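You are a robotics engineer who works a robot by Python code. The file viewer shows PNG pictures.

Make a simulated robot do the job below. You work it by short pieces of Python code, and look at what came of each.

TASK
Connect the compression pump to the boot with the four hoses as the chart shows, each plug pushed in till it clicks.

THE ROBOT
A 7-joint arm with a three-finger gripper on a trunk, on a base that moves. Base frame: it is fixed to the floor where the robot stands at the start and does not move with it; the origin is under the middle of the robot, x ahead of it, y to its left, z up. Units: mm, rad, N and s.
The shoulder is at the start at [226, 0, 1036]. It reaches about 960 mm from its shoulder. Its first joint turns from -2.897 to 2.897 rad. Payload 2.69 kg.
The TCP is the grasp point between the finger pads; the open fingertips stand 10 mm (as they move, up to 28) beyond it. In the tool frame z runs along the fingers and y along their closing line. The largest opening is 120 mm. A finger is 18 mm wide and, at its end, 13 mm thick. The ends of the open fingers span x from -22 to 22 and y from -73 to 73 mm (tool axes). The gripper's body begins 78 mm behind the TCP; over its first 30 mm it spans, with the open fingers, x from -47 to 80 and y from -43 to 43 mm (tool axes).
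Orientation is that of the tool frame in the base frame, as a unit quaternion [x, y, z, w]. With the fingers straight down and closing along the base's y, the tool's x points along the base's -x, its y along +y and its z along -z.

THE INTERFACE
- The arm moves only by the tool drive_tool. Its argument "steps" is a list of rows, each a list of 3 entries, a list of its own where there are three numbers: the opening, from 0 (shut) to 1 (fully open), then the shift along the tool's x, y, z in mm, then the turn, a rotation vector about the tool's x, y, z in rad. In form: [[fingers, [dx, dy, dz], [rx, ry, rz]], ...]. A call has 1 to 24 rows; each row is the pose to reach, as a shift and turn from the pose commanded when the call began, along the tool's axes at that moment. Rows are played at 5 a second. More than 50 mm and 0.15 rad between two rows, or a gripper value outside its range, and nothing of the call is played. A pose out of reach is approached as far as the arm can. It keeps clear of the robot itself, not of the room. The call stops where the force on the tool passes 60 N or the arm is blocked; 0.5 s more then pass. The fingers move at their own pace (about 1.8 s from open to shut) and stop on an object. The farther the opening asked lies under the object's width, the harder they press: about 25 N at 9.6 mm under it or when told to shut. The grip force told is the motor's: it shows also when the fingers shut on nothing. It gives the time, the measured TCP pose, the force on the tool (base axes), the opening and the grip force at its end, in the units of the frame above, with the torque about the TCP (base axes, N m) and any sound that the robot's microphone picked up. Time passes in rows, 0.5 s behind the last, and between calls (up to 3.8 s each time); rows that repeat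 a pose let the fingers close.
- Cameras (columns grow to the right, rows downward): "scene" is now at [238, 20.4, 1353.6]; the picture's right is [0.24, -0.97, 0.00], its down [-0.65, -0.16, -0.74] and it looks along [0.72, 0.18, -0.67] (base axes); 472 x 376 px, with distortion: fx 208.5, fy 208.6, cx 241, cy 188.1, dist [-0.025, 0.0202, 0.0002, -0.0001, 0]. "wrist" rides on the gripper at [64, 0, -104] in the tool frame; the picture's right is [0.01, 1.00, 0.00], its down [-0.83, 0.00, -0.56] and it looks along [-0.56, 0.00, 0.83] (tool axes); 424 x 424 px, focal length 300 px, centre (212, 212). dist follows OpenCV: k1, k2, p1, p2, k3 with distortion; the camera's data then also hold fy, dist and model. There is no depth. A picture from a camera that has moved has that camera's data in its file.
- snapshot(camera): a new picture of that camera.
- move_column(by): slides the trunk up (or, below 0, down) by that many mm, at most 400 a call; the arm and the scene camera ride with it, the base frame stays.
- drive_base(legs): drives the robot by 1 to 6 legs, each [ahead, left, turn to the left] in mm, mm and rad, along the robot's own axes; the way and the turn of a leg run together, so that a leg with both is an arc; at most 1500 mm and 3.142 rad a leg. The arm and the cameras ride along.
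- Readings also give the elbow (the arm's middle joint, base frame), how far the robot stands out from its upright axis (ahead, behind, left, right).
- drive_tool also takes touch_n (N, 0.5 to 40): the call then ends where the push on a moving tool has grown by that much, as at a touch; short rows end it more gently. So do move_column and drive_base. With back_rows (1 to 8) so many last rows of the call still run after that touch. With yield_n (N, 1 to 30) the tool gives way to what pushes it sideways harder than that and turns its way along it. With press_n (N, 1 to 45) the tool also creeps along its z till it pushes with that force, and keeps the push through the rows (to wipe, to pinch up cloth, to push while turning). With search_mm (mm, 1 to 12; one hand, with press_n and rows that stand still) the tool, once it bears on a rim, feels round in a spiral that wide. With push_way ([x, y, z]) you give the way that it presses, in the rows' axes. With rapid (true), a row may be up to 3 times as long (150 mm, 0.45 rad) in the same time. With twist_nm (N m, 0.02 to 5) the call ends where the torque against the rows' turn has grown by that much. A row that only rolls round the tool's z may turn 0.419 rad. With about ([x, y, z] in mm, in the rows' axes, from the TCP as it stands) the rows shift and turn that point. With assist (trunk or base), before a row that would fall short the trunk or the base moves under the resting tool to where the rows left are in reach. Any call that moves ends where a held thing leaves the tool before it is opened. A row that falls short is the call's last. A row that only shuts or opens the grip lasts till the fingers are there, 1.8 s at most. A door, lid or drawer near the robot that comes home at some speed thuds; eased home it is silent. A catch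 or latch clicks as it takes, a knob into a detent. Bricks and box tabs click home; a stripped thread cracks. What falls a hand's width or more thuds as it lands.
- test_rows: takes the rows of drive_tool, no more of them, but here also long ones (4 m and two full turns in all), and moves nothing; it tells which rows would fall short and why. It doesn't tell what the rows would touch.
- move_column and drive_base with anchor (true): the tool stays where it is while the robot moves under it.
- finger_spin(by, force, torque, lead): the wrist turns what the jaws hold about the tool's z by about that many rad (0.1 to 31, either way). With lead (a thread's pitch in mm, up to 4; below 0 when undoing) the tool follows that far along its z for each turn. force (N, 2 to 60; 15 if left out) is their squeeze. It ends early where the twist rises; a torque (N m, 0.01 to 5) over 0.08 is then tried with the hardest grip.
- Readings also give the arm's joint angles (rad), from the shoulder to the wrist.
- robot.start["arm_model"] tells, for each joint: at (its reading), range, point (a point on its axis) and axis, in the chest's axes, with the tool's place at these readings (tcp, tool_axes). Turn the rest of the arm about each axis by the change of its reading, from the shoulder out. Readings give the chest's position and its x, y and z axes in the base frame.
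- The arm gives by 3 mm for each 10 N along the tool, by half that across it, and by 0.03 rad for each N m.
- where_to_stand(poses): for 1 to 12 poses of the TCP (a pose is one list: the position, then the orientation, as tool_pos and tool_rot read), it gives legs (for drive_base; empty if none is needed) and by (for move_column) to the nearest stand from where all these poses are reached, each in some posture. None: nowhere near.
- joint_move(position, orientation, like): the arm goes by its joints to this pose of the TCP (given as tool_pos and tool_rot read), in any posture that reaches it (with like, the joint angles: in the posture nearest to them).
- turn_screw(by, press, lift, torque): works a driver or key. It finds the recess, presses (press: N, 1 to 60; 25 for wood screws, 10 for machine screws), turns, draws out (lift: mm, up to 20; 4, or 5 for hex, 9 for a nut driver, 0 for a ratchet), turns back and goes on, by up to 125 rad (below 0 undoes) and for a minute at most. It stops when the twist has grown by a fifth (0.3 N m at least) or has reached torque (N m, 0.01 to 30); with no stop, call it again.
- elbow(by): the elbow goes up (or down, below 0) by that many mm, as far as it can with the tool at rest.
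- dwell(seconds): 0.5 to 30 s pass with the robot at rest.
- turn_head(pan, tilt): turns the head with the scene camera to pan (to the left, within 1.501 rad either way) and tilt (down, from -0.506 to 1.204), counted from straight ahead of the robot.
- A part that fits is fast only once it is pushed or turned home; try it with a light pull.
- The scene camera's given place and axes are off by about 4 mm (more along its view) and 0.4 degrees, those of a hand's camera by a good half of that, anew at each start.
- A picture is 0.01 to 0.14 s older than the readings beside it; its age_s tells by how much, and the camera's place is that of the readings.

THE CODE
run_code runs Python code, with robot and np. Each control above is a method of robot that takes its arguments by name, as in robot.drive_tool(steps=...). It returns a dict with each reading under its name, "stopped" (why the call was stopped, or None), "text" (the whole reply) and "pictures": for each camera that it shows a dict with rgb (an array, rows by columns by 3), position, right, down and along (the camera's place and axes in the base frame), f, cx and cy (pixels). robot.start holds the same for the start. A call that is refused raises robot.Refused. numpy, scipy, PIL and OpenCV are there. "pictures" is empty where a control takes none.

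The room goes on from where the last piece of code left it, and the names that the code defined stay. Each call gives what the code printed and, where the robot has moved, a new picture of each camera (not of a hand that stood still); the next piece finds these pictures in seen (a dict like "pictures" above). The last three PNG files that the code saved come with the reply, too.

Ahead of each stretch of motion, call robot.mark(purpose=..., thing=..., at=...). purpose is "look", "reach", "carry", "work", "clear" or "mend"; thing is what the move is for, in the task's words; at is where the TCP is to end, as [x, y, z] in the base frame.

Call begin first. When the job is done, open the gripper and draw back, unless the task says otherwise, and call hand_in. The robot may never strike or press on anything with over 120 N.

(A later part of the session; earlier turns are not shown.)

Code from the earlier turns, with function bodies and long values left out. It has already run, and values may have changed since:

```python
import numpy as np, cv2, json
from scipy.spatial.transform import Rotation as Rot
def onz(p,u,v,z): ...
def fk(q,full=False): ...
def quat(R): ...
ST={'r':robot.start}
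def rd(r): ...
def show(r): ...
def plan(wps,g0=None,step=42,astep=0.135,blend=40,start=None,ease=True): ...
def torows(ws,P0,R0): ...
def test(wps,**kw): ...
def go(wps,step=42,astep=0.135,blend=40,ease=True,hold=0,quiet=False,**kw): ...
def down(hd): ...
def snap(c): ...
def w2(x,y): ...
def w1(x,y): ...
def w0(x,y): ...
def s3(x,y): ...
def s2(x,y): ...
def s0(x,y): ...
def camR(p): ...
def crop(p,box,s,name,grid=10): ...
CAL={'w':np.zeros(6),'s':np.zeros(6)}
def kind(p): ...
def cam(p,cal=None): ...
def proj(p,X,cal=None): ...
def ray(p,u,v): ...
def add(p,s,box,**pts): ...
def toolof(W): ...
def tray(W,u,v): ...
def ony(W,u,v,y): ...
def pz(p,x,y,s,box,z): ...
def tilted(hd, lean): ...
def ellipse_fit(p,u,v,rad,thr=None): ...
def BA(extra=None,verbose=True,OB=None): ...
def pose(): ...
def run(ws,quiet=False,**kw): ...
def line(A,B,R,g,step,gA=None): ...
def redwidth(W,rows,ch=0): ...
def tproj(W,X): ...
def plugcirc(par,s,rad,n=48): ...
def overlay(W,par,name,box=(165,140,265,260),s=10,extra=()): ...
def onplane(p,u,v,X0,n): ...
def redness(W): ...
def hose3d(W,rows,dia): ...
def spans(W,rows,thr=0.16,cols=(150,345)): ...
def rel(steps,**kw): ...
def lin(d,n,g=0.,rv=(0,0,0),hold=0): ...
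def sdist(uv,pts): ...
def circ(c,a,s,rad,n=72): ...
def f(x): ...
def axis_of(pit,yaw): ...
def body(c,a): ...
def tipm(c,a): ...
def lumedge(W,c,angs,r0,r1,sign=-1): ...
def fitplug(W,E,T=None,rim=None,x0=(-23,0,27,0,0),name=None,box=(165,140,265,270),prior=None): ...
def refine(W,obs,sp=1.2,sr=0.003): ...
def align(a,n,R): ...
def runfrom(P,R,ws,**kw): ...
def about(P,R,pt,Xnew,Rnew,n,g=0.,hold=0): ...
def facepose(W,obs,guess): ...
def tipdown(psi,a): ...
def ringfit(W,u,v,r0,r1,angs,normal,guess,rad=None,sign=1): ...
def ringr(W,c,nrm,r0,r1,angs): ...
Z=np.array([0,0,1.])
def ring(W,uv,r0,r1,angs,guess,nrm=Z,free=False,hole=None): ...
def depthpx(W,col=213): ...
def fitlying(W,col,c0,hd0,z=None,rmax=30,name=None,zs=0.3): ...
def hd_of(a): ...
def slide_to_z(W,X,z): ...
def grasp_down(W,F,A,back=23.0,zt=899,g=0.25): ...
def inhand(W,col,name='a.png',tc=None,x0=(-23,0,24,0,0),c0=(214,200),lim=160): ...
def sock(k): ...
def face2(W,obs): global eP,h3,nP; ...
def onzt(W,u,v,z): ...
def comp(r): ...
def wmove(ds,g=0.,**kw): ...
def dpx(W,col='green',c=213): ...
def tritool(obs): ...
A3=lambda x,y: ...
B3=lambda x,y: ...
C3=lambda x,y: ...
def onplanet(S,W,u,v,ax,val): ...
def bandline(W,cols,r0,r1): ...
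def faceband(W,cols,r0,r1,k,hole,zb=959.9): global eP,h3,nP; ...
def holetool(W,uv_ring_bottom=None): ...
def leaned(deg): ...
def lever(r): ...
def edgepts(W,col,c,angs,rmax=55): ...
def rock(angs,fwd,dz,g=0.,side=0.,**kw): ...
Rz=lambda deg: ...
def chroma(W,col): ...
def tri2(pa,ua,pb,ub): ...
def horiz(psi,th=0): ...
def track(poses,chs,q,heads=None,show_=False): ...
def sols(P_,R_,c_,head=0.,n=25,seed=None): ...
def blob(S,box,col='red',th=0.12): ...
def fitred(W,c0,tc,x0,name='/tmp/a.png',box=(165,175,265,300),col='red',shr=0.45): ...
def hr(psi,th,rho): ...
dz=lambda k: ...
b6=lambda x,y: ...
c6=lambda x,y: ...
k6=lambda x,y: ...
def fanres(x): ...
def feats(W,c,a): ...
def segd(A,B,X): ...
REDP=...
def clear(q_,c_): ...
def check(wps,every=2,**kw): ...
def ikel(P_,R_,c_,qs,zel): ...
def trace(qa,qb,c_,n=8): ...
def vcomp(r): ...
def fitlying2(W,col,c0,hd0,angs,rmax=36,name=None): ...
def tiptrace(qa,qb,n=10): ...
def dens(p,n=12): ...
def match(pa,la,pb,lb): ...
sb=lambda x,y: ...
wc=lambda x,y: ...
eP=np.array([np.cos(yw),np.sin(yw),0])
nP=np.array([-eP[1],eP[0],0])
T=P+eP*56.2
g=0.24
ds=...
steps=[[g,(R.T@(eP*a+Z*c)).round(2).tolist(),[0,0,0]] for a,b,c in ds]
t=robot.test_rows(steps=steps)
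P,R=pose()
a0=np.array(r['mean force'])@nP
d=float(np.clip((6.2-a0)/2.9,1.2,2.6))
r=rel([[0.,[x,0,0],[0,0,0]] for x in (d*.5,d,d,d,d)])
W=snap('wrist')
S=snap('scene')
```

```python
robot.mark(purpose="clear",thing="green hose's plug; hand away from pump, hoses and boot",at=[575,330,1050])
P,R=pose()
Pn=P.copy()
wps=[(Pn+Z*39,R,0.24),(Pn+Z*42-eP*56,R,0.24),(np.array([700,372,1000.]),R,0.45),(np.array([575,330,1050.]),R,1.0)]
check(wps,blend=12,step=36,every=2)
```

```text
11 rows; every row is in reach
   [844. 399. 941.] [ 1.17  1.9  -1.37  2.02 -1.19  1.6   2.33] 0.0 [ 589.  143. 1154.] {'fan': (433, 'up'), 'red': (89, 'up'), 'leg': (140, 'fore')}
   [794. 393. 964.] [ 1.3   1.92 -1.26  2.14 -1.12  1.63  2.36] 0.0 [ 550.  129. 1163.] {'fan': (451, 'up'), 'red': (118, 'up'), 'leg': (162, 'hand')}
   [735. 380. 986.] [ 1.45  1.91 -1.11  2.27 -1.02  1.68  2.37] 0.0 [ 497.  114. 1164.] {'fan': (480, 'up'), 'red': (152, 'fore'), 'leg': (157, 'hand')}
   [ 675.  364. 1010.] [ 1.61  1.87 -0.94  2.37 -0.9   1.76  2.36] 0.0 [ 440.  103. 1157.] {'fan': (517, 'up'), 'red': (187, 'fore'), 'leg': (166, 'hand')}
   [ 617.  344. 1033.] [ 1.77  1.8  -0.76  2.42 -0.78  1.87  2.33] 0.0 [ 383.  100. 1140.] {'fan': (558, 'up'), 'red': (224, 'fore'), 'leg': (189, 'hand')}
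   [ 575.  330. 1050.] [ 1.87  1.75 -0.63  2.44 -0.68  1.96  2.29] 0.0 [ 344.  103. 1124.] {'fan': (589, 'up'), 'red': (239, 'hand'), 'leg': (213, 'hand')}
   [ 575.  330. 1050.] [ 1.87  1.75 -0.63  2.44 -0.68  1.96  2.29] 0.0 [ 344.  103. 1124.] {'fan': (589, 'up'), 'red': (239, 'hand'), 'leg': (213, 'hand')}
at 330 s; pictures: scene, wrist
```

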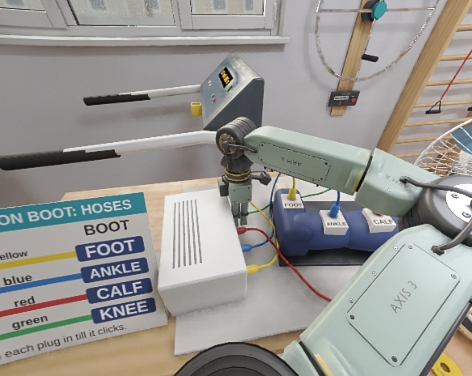

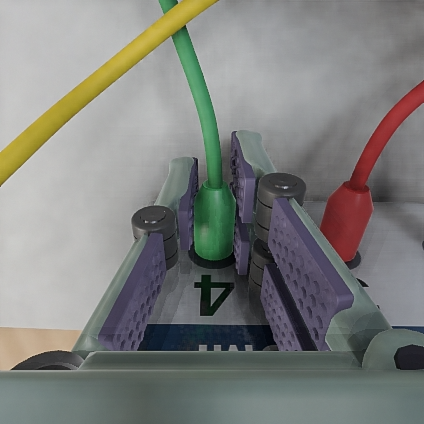

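```python
P,R=pose()
off=np.array([-2.0,0,0])
rows=[[0.,off.tolist(),[0,0,0]]]+[[0.24,off.tolist(),[0,0,0]]]*2
ds=[(0,0,10,.24),(0,0,26,.24),(-3,0,38,.24),(-16,0,42,.24),(-42,0,43,.24),(-76,0,48,.26),(-112,-3,60,.35),(-148,-9,76,.47),(-184,-16,92,.6),(-219,-24,107,.73),(-250,-31,119,.86),(-270,-36,126,1.),(-276,-37,128,1.)]
for a,b,c,g in ds:
    rows.append([g,(off+R.T@(eP*a+nP*b+Z*c)).round(2).tolist(),[0,0,0]])
print(robot.test_rows(steps=rows)['text'])
r=rel(rows);print(comp(r))
S=snap('scene');crop(S,(130,130,470,340),3,'s.png',grid=20)
```

```text
every row is in reach
{'stopped': None, 'time': 333.7, 'tool_pos': [572.8, 332.5, 1050.6], 'tool_rot': [0.75, -0.662, 0.002, 0.0], 'contact_force': [0.1, -0.4, -0.2], 'torque': [0.02, -0.03, -0.03], 'finger_gap': 119.7, 'grasp_force': 0.0, 'joint angles': [1.965, 1.827, -0.644, 2.452, -0.656, 1.869, 2.201], 'elbow': [310.8, 121.5, 1149.9]}
{"joints allow a turn about the tool's z of": [0.0, -5.411]}
axial -0.4 side 0.1 up -0.2 heard None
at 334 s; pictures: scene, wrist, s.png
```

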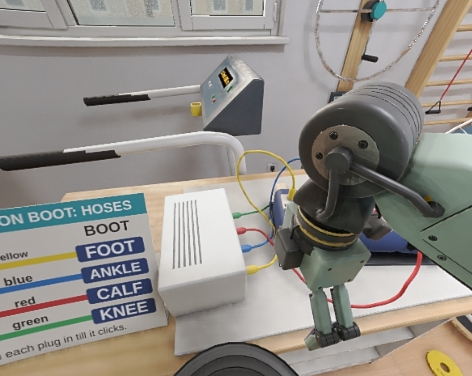

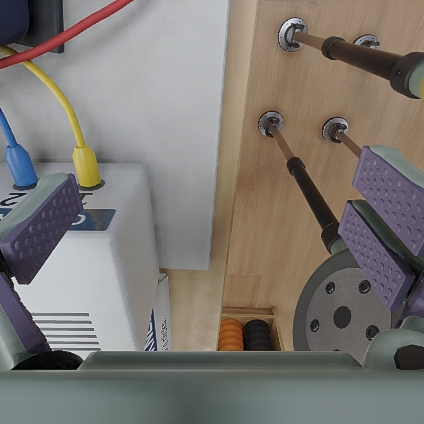

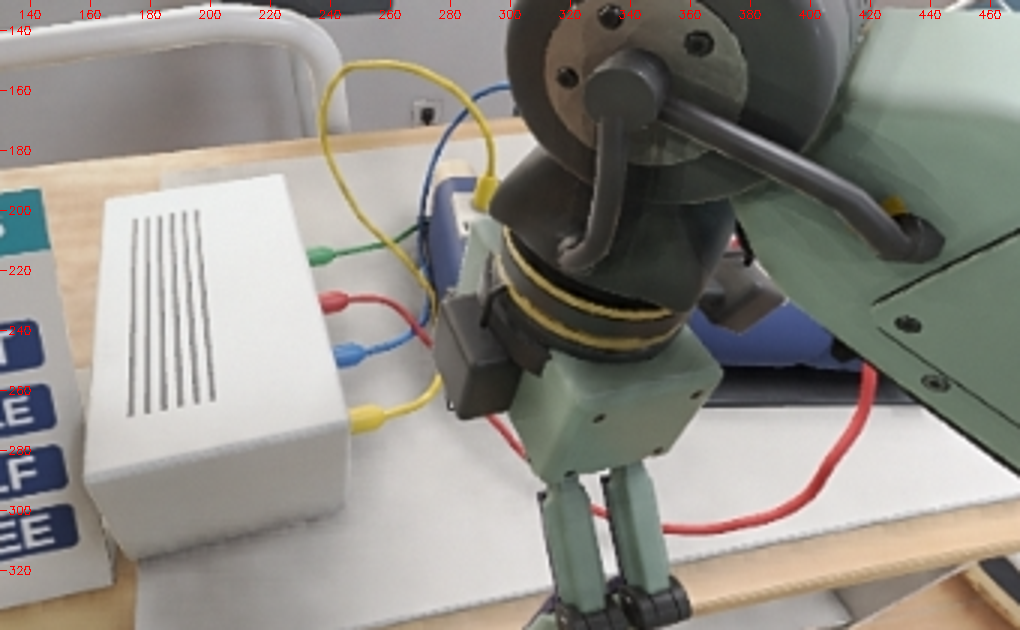

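```python
S=snap('scene');print(S['position'],S['along']);print(ST['r']['text'])
```

```text
[ 442.9  432.  1353.5] [ 0.7594 -0.0847 -0.6451]
time: 333.7
tool_pos: [572.8, 332.5, 1050.6]
tool_rot: [0.75, -0.662, 0.002, 0.0]
contact_force: [0.1, -0.4, -0.2]
torque: [0.02, -0.03, -0.03]
finger_gap: 119.7
grasp_force: 0.0
joint angles: [1.965, 1.827, -0.644, 2.452, -0.656, 1.869, 2.201]
elbow: [310.8, 121.5, 1149.9]
joints allow a turn about the tool's z of: [0.0, -5.411]
trunk travel left (down, up): [-610.0, 3.0]
robot x, y, heading: [200.9, 444.5, -0.009]
stands out: [454.0, 306.0, 306.0, 402.0]
chest position: [327.0, 441.1, 1034.7]
chest axes: [[0.9999, -0.0121, 0.0], [0.0121, 0.9999, -0.0001], [0.0, 0.0001, 1.0]]
head pan, tilt: [-0.099, 0.702]
at 334 s; pictures: none, as the robot has not moved
```

```python
P,R=pose();c_=np.array(ST['r']['chest position']);qq=np.array(ST['r']['joint angles'])
cam=np.array(S['position'])
plugs={'FOOT':(826,262,1000),'ANKLE':(746,187.5,1008),'CALF':(739,82.7,1014),'KNEE':(727.6,-47,1020)}
def occl(q_):
    p,Rt,pts,_=fk(q_,True);pts=pts+c_;p=p+c_;sh,el,wr=pts[1],pts[3],pts[5]
    segs=[(sh,el,65),(el,wr,58),(wr,p-95*Rt[:,2],55)]
    o={}
    for k,X in plugs.items():
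        L=cam+np.linspace(0,1,80)[:,None]*(np.array(X)-cam)
        o[k]=round(min(segd(A,B,L)-rr for A,B,rr in segs))
    return o,el.round(),wr.round()
print(occl(qq))
for T in [(500,300,950),(480,250,960),(470,200,980),(450,150,1000),(420,150,1000),(470,120,1000),(500,330,930)]:
    for dh in (0,-25):
        R2=Rz(dh)@R
        ws=plan([(np.array(T,float),R2,1.)])
        o=track([(w[0],w[1]) for w in ws],[c_]*len(ws),qq)
        print(T,dh,round(o[-1][1],1),occl(o[-1][0]),robot.test_rows(steps=torows(ws,P,R))['text'][:120])
```

```text
({'FOOT': -19, 'ANKLE': -49, 'CALF': -30, 'KNEE': -53}, array([ 316.,  118., 1153.]), array([ 572.,  335., 1287.]))
(500, 300, 950) 0 43.2 ({'FOOT': 73, 'ANKLE': 30, 'CALF': -4, 'KNEE': -28}, array([ 173.,  204., 1136.]), array([ 523.,  254., 1213.])) would fall short: row 3, 4, 5 (row 3: joint 4 at its end (1 is at the shoulder); short by 35.0 mm and 0.0 rad; the last 
(500, 300, 950) -25 43.3 ({'FOOT': 72, 'ANKLE': 30, 'CALF': -5, 'KNEE': -28}, array([ 174.,  204., 1137.]), array([ 524.,  254., 1213.])) would fall short: row 3, 4, 5 (row 3: joint 4 at its end (1 is at the shoulder); short by 35.0 mm and 0.105 rad; the las
(480, 250, 960) 0 15.0 ({'FOOT': 112, 'ANKLE': 72, 'CALF': 40, 'KNEE': 14}, array([ 131.,  260., 1135.]), array([ 485.,  232., 1205.])) would fall short: row 3, 4, 5 (row 3: the arm would meet the robot's body; short by 39.0 mm and 0.0 rad; the last pose i
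(480, 250, 960) -25 15.1 ({'FOOT': 112, 'ANKLE': 71, 'CALF': 40, 'KNEE': 14}, array([ 131.,  261., 1138.]), array([ 485.,  232., 1205.])) would fall short: row 3, 4, 5 (row 3: the arm would meet the robot's body; short by 39.0 mm and 0.105 rad; the last pose
(470, 200, 980) 0 0.0 ({'FOOT': 145, 'ANKLE': 106, 'CALF': 72, 'KNEE': 38}, array([ 149.,  211., 1049.]), array([ 470.,  200., 1215.])) would fall short: row 3, 4, 5, 6 (row 3: the arm would meet the robot's body; short by 35.0 mm and 0.0 rad; another post
(470, 200, 980) -25 0.0 ({'FOOT': 145, 'ANKLE': 106, 'CALF': 71, 'KNEE': 38}, array([ 149.,  210., 1049.]), array([ 470.,  200., 1215.])) would fall short: row 3, 4, 5, 6 (row 3: the arm would meet the robot's body; short by 35.0 mm and 0.087 rad; another po
(450, 150, 1000) 0 0.0 ({'FOOT': 190, 'ANKLE': 160, 'CALF': 122, 'KNEE': 82}, array([ 137.,  228., 1070.]), array([ 450.,  150., 1235.])) would fall short: row 2, 3, 4, 5, 6, 7 (row 2: the arm would meet the robot's body; short by 7.0 mm and 0.0 rad; another
(450, 150, 1000) -25 0.0 ({'FOOT': 190, 'ANKLE': 159, 'CALF': 122, 'KNEE': 82}, array([ 137.,  228., 1071.]), array([ 450.,  150., 1235.])) would fall short: row 2, 3, 4, 5, 6, 7 (row 2: the arm would meet the robot's body; short by 8.0 mm and 0.017 rad; anoth
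(420, 150, 1000) 0 0.0 ({'FOOT': 190, 'ANKLE': 177, 'CALF': 143, 'KNEE': 107}, array([ 117.,  259., 1070.]), array([ 420.,  150., 1235.])) would fall short: row 2, 3, 4, 5, 6, 7 (row 2: the arm would meet the robot's body; short by 10.0 mm and 0.0 rad; anothe
(420, 150, 1000) -25 0.0 ({'FOOT': 190, 'ANKLE': 176, 'CALF': 143, 'KNEE': 107}, array([ 117.,  259., 1071.]), array([ 420.,  150., 1235.])) would fall short: row 2, 3, 4, 5, 6, 7 (row 2: the arm would meet the robot's body; short by 10.0 mm and 0.017 rad; anot
(470, 120, 1000) 0 0.0 ({'FOOT': 190, 'ANKLE': 171, 'CALF': 126, 'KNEE': 81}, array([ 157.,  203., 1072.]), array([ 470.,  120., 1235.])) would fall short: row 3, 4, 5, 6, 7 (row 3: the arm would meet the robot's body; short by 45.0 mm and 0.0 rad; another p
(470, 120, 1000) -25 0.0 ({'FOOT': 190, 'ANKLE': 171, 'CALF': 126, 'KNEE': 81}, array([ 157.,  203., 1073.]), array([ 470.,  120., 1235.])) would fall short: row 2, 3, 4, 5, 6, 7 (row 2: the arm would meet the robot's body; short by 5.0 mm and 0.017 rad; anoth
(500, 330, 930) 0 68.5 ({'FOOT': 57, 'ANKLE': 12, 'CALF': -25, 'KNEE': -34}, array([ 199.,  180., 1139.]), array([ 545.,  261., 1206.])) would fall short: row 2, 3, 4, 5 (row 2: joint 4 at its end (1 is at the shoulder); short by 15.0 mm and 0.0 rad; no cle
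(500, 330, 930) -25 68.5 ({'FOOT': 57, 'ANKLE': 12, 'CALF': -26, 'KNEE': -34}, array([ 199.,  180., 1140.]), array([ 545.,  261., 1206.])) would fall short: row 2, 3, 4, 5 (row 2: joint 4 at its end (1 is at the shoulder); short by 14.0 mm and 0.035 rad; no c
at 334 s; pictures: scene, wrist
```

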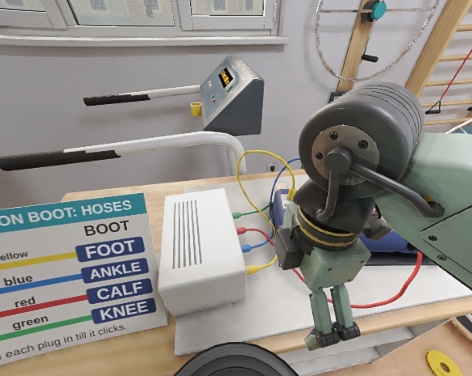

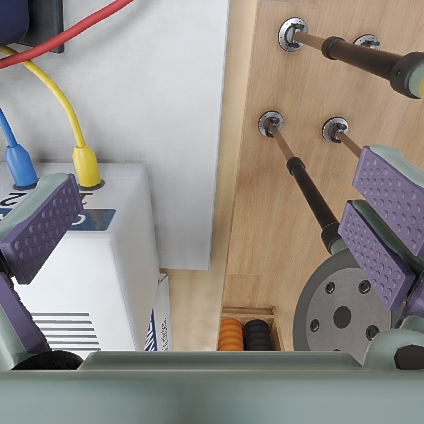

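```python
for T in [(545,100,1040),(530,60,1040),(510,40,1040),(550,120,1010),(560,150,1000),(520,0,1050)]:
  for mid in [(565,200,1050)]:
    for dh in (0,-30):
        R2=Rz(dh)@R
        ws=plan([(np.array(mid,float),Rz(dh/2)@R,1.),(np.array(T,float),R2,1.)])
        o=track([(w[0],w[1]) for w in ws],[c_]*len(ws),qq)
        print(T,dh,round(o[-1][1],1),occl(o[-1][0]),clear(o[-1][0],c_),robot.test_rows(steps=torows(ws,P,R))['text'][:100])
for uv in [(420,252),(412,275),(400,292),(380,303),(355,306)]:
    print(uv,onz(S,uv,885).round(),onz(S,uv,950).round())
print(REDP.round())
```

```text
(545, 100, 1040) 0 0.0 ({'FOOT': 190, 'ANKLE': 141, 'CALF': 83, 'KNEE': 27}, array([ 226.,  151., 1112.]), array([ 545.,  100., 1275.])) {'fan': (445, 'hand'), 'red': (116, 'hand'), 'leg': (176, 'hand')} would fall short: row 3, 4, 5, 6, 7 (row 3: the arm would meet the robot's body; short by 17.0 mm an
(545, 100, 1040) -30 0.0 ({'FOOT': 190, 'ANKLE': 141, 'CALF': 83, 'KNEE': 27}, array([ 226.,  151., 1112.]), array([ 545.,  100., 1275.])) {'fan': (445, 'hand'), 'red': (116, 'hand'), 'leg': (176, 'hand')} would fall short: row 3, 4, 5, 6, 7 (row 3: the arm would meet the robot's body; short by 17.0 mm an
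(530, 60, 1040) 0 0.0 ({'FOOT': 190, 'ANKLE': 181, 'CALF': 121, 'KNEE': 60}, array([ 220.,  155., 1114.]), array([ 530.,   60., 1275.])) {'fan': (432, 'hand'), 'red': (129, 'hand'), 'leg': (181, 'hand')} would fall short: row 3, 4, 5, 6, 7, 8 (row 3: the arm would meet the robot's body; short by 17.0 mm
(530, 60, 1040) -30 0.0 ({'FOOT': 190, 'ANKLE': 181, 'CALF': 121, 'KNEE': 60}, array([ 220.,  155., 1114.]), array([ 530.,   60., 1275.])) {'fan': (432, 'hand'), 'red': (129, 'hand'), 'leg': (181, 'hand')} would fall short: row 3, 4, 5, 6, 7, 8 (row 3: the arm would meet the robot's body; short by 17.0 mm
(510, 40, 1040) 0 0.0 ({'FOOT': 190, 'ANKLE': 182, 'CALF': 149, 'KNEE': 88}, array([ 210.,  163., 1114.]), array([ 510.,   40., 1275.])) {'fan': (436, 'hand'), 'red': (149, 'hand'), 'leg': (191, 'hand')} would fall short: row 3, 4, 5, 6, 7, 8, 9 (row 3: the arm would meet the robot's body; short by 13.0
(510, 40, 1040) -30 0.0 ({'FOOT': 190, 'ANKLE': 182, 'CALF': 149, 'KNEE': 88}, array([ 210.,  163., 1115.]), array([ 510.,   40., 1275.])) {'fan': (436, 'hand'), 'red': (149, 'hand'), 'leg': (191, 'hand')} would fall short: row 3, 4, 5, 6, 7, 8, 9 (row 3: the arm would meet the robot's body; short by 13.0
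(550, 120, 1010) 0 0.0 ({'FOOT': 187, 'ANKLE': 121, 'CALF': 65, 'KNEE': 13}, array([ 227.,  143., 1083.]), array([ 550.,  120., 1245.])) {'fan': (450, 'hand'), 'red': (98, 'hand'), 'leg': (155, 'hand')} would fall short: row 3, 4, 5, 6, 7 (row 3: the arm would meet the robot's body; short by 11.0 mm an
(550, 120, 1010) -30 0.0 ({'FOOT': 187, 'ANKLE': 121, 'CALF': 65, 'KNEE': 12}, array([ 226.,  145., 1086.]), array([ 550.,  120., 1245.])) {'fan': (450, 'hand'), 'red': (98, 'hand'), 'leg': (155, 'hand')} would fall short: row 3, 4, 5, 6, 7 (row 3: the arm would meet the robot's body; short by 11.0 mm an
(560, 150, 1000) 0 0.0 ({'FOOT': 155, 'ANKLE': 91, 'CALF': 38, 'KNEE': -11}, array([ 237.,  136., 1072.]), array([ 560.,  150., 1235.])) {'fan': (463, 'hand'), 'red': (96, 'hand'), 'leg': (146, 'hand')} would fall short: row 3, 4, 5, 6 (row 3: the arm would meet the robot's body; short by 18.0 mm and 0
(560, 150, 1000) -30 0.0 ({'FOOT': 155, 'ANKLE': 91, 'CALF': 38, 'KNEE': -12}, array([ 232.,  141., 1084.]), array([ 560.,  150., 1235.])) {'fan': (463, 'hand'), 'red': (96, 'hand'), 'leg': (146, 'hand')} would fall short: row 3, 4, 5, 6, 7 (row 3: the arm would meet the robot's body; short by 6.0 mm and
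(520, 0, 1050) 0 0.0 ({'FOOT': 189, 'ANKLE': 179, 'CALF': 173, 'KNEE': 103}, array([ 232.,  150., 1126.]), array([ 520.,    0., 1285.])) {'fan': (405, 'hand'), 'red': (159, 'hand'), 'leg': (182, 'hand')} would fall short: row 3, 4, 5, 6, 7, 8, 9, 10 (row 3: the arm would meet the robot's body; short by 
(520, 0, 1050) -30 0.0 ({'FOOT': 189, 'ANKLE': 178, 'CALF': 173, 'KNEE': 103}, array([ 232.,  150., 1126.]), array([ 520.,    0., 1285.])) {'fan': (405, 'hand'), 'red': (159, 'hand'), 'leg': (182, 'hand')} would fall short: row 3, 4, 5, 6, 7, 8, 9, 10 (row 3: the arm would meet the robot's body; short by 
Traceback (most recent call last):
  File "code212", line 10, in <module>
    print(uv,onz(S,uv,885).round(),onz(S,uv,950).round())
             ~~~^^^^^^^^^^
TypeError: onz() missing 1 required positional argument: 'z'
at 334 s; pictures: scene, wrist
```

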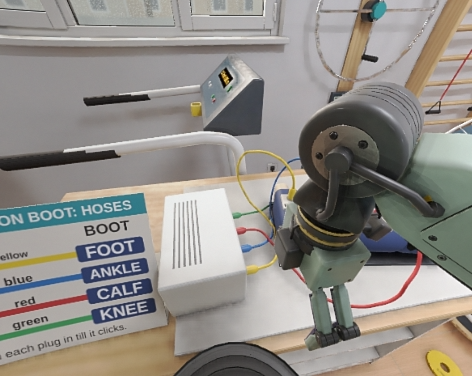

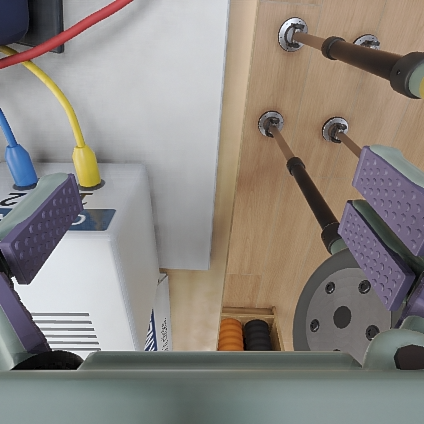

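```python
robot.mark(purpose="look",thing="the four plugs in the boot (last check, hand away from the table)",at=[430,130,1050])
r=rd(robot.drive_base(legs=[[0,0,-0.66]]));show(r)
S=snap('scene');crop(S,(40,90,340,300),3.4,'s.png',grid=20)
for k,X in plugs.items(): print(k,proj(S,np.array(X,float)).round())
```

```text
{'stopped': None, 'time': 336.5, 'tool_pos': [423.6, 126.2, 1050.3], 'tool_rot': [-0.49, 0.872, -0.001, 0.0], 'contact_force': [0.1, -0.8, -0.2], 'torque': [0.0, 0.01, -0.02], 'finger_gap': 119.7, 'grasp_force': 0.0, 'joint angles': [1.923, 1.799, -0.639, 2.45, -0.661, 1.901, 2.243], 'elbow': [90.4, 106.0, 1145.4]}
Traceback (most recent call last):
  File "code213", line 5, in <module>
    for k,X in plugs.items(): print(k,proj(S,np.array(X,float)).round())
                                      ~~~~^^^^^^^^^^^^^^^^^^^^^
  File "code14", line 8, in proj
    o,R=cam(p,cal);d=(np.array(X,float)-o)@R;x=d[...,0]/d[...,2];y=d[...,1]/d[...,2]
        ~~~^^^^^^^
TypeError: 'numpy.ndarray' object is not callable
at 337 s; pictures: scene, wrist, s.png
```

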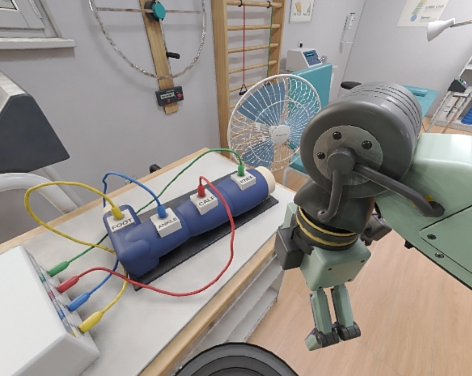

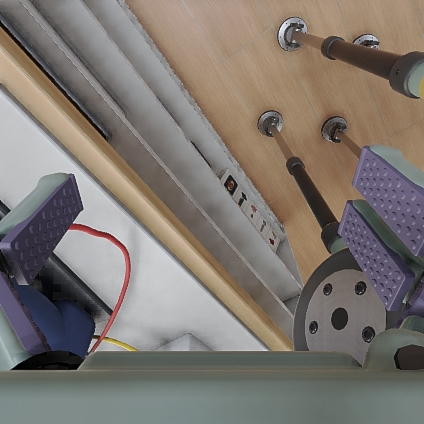

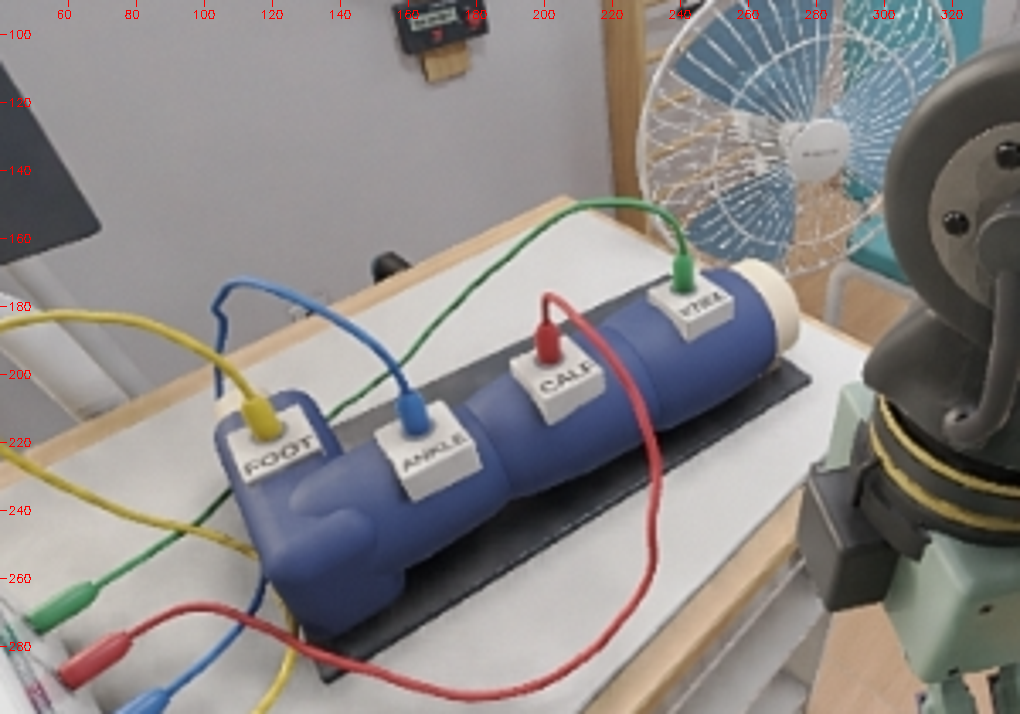

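```python
ims=[snap('scene')['rgb'].astype(float) for _ in range(6)]
A=dict(S);A['rgb']=np.mean(ims,0).round().astype(np.uint8)
crop(A,(95,190,185,245),11,'a.png',grid=0)
crop(A,(180,150,270,220),11,'b.png',grid=0)
crop(A,(20,245,130,350),9,'c.png',grid=0)
```

```text
at 337 s; pictures: a.png, b.png, c.png
```

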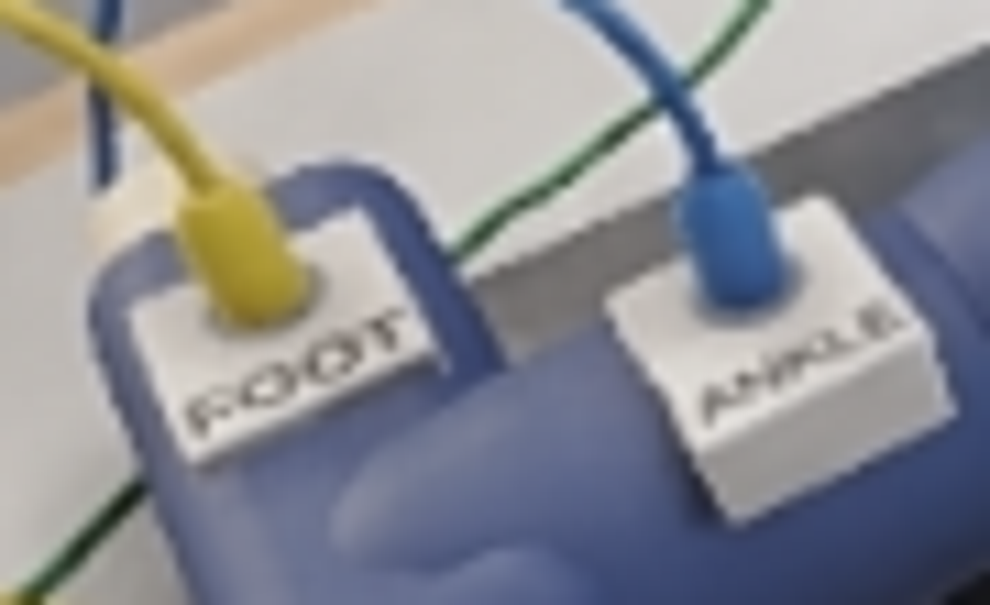

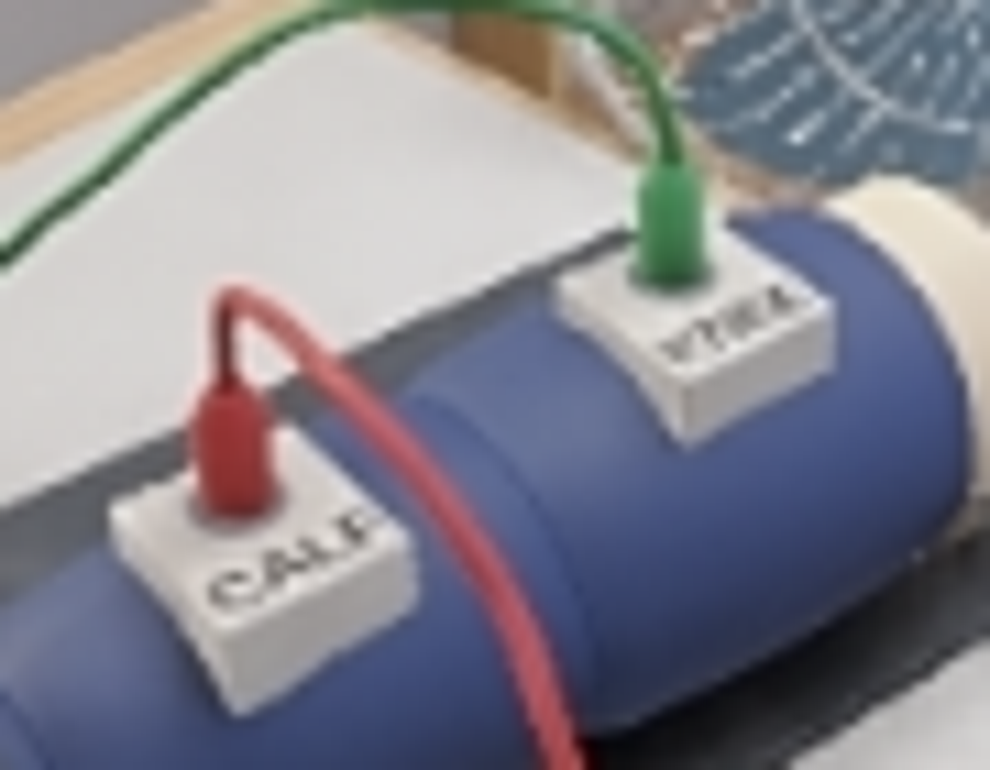

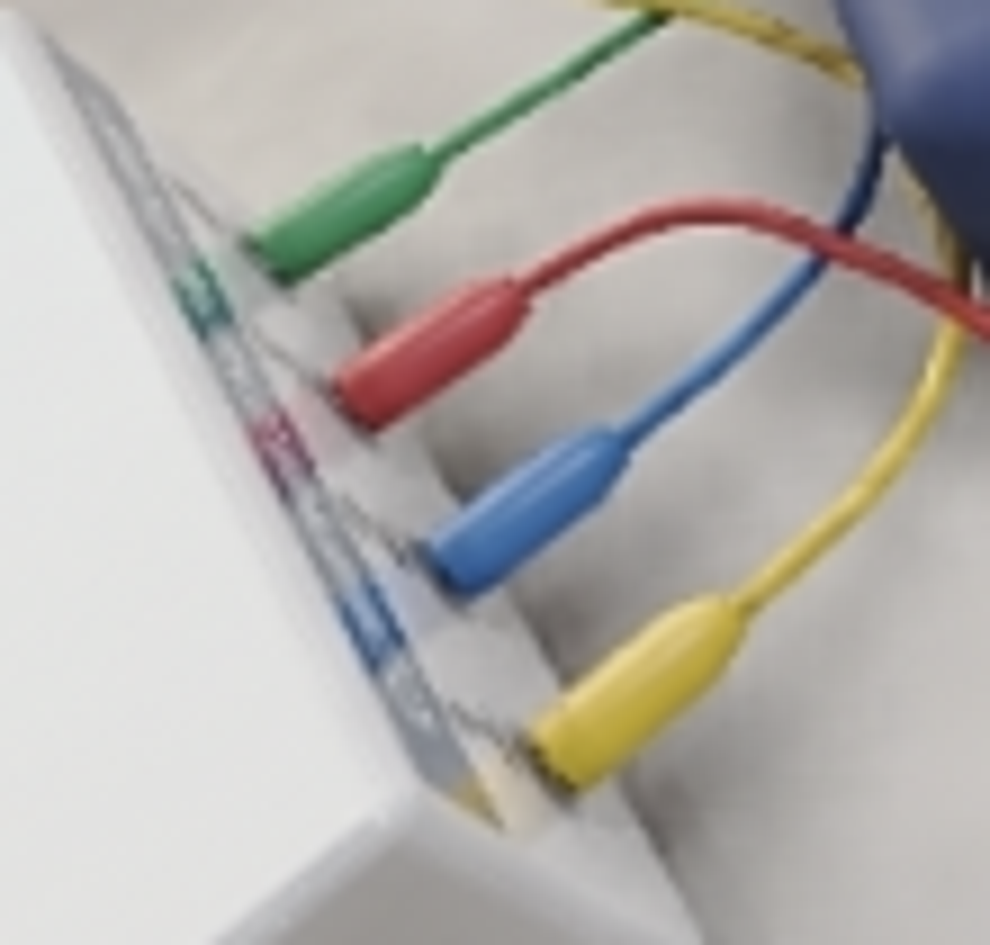

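```python
import linecache
src=''.join(linecache.getlines('code14'));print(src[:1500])
S0=robot.start['pictures']['scene']
crop(S0,(130,110,370,260),4.2,'s0.png',grid=10)
```

```text
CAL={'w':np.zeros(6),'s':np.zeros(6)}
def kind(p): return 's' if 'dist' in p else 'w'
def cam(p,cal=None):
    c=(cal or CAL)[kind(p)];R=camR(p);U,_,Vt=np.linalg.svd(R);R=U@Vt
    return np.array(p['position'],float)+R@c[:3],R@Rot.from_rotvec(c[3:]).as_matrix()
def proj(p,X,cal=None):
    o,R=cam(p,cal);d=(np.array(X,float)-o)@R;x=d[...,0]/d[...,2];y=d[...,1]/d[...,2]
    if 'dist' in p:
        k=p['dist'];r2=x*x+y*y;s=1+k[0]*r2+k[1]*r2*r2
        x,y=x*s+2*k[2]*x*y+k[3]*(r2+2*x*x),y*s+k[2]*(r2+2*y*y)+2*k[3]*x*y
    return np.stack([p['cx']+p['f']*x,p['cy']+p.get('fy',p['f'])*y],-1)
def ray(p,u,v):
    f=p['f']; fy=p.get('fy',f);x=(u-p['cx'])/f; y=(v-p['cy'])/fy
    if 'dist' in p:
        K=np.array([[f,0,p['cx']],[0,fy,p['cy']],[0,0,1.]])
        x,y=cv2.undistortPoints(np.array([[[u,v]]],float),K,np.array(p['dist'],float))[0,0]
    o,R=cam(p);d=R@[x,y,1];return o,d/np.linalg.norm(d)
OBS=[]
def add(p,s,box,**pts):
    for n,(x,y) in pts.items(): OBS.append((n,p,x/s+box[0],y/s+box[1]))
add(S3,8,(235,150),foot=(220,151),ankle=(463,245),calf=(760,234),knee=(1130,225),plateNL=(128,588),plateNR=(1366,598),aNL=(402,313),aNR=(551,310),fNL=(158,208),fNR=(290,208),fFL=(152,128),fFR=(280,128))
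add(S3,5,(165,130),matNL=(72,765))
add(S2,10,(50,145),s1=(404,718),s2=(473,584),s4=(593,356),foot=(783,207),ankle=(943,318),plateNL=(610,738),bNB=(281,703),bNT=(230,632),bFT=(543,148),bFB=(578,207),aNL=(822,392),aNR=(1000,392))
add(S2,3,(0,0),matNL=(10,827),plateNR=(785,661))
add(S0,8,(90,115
at 337 s; pictures: s0.png
```

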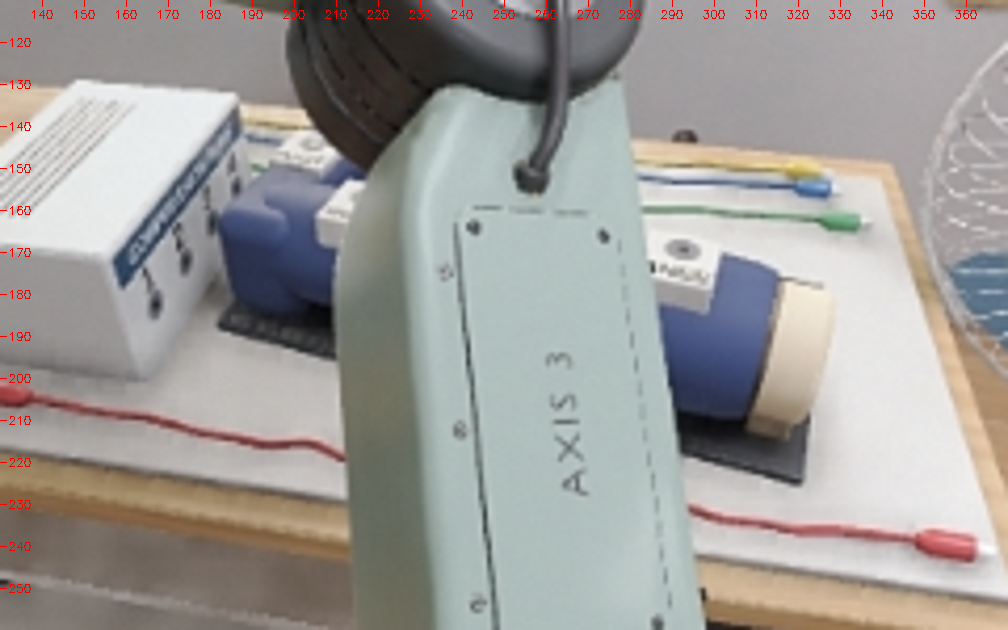

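```python
def cam(p,cal=None):
    c=(cal or CAL)[kind(p)];R_=camR(p);U,_,Vt=np.linalg.svd(R_);R_=U@Vt
    return np.array(p['position'],float)+R_@c[:3],R_@Rot.from_rotvec(c[3:]).as_matrix()
print(CAL)
def at(p,s,box,x,y,z): return onz(p,x/s+box[0],y/s+box[1],z)
zt=895
a=[at(S0,4.2,(130,110),683,248,1007.5),at(S0,4.2,(130,110),311,147,987),at(S0,4.2,(130,110),803,480,zt),at(S0,4.2,(130,110),219,324,zt)]
b=[at(S,11,(180,150),671,272,1007.5),at(S,11,(95,190),262,298,987),at(S,3.4,(40,90),811,377,zt),at(S,3.4,(40,90),327,680,zt)]
for n,x,y in zip(['KNEE','FOOT','plate near right','plate near left'],a,b): print(n,x.round(1),y.round(1),(y-x).round(1),np.linalg.norm(y-x).round(1))
```

```text
{'w': array([-1.44798747, -3.05468386, -0.96677866,  0.00124826,  0.00144847,
        0.0017753 ]), 's': array([-0.53904059, -1.23672382, -1.10258007,  0.003344  , -0.00413887,
       -0.00218168])}
KNEE [ 725.6   -3.6 1007.5] [ 722.2  -45.1 1007.5] [ -3.4 -41.5   0. ] 41.6
FOOT [820.2 299.9 987. ] [824.5 260.  987. ] [  4.3 -39.9   0. ] 40.1
plate near right [ 643.6 -105.7  895. ] [ 646.8 -139.3  895. ] [  3.2 -33.6   0. ] 33.8
plate near left [692.  338.4 895. ] [689.7 306.7 895. ] [ -2.3 -31.7   0. ] 31.8
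at 337 s; pictures: none, as the robot has not moved
```

Request:
hand_in()

```text
Handed in.
```

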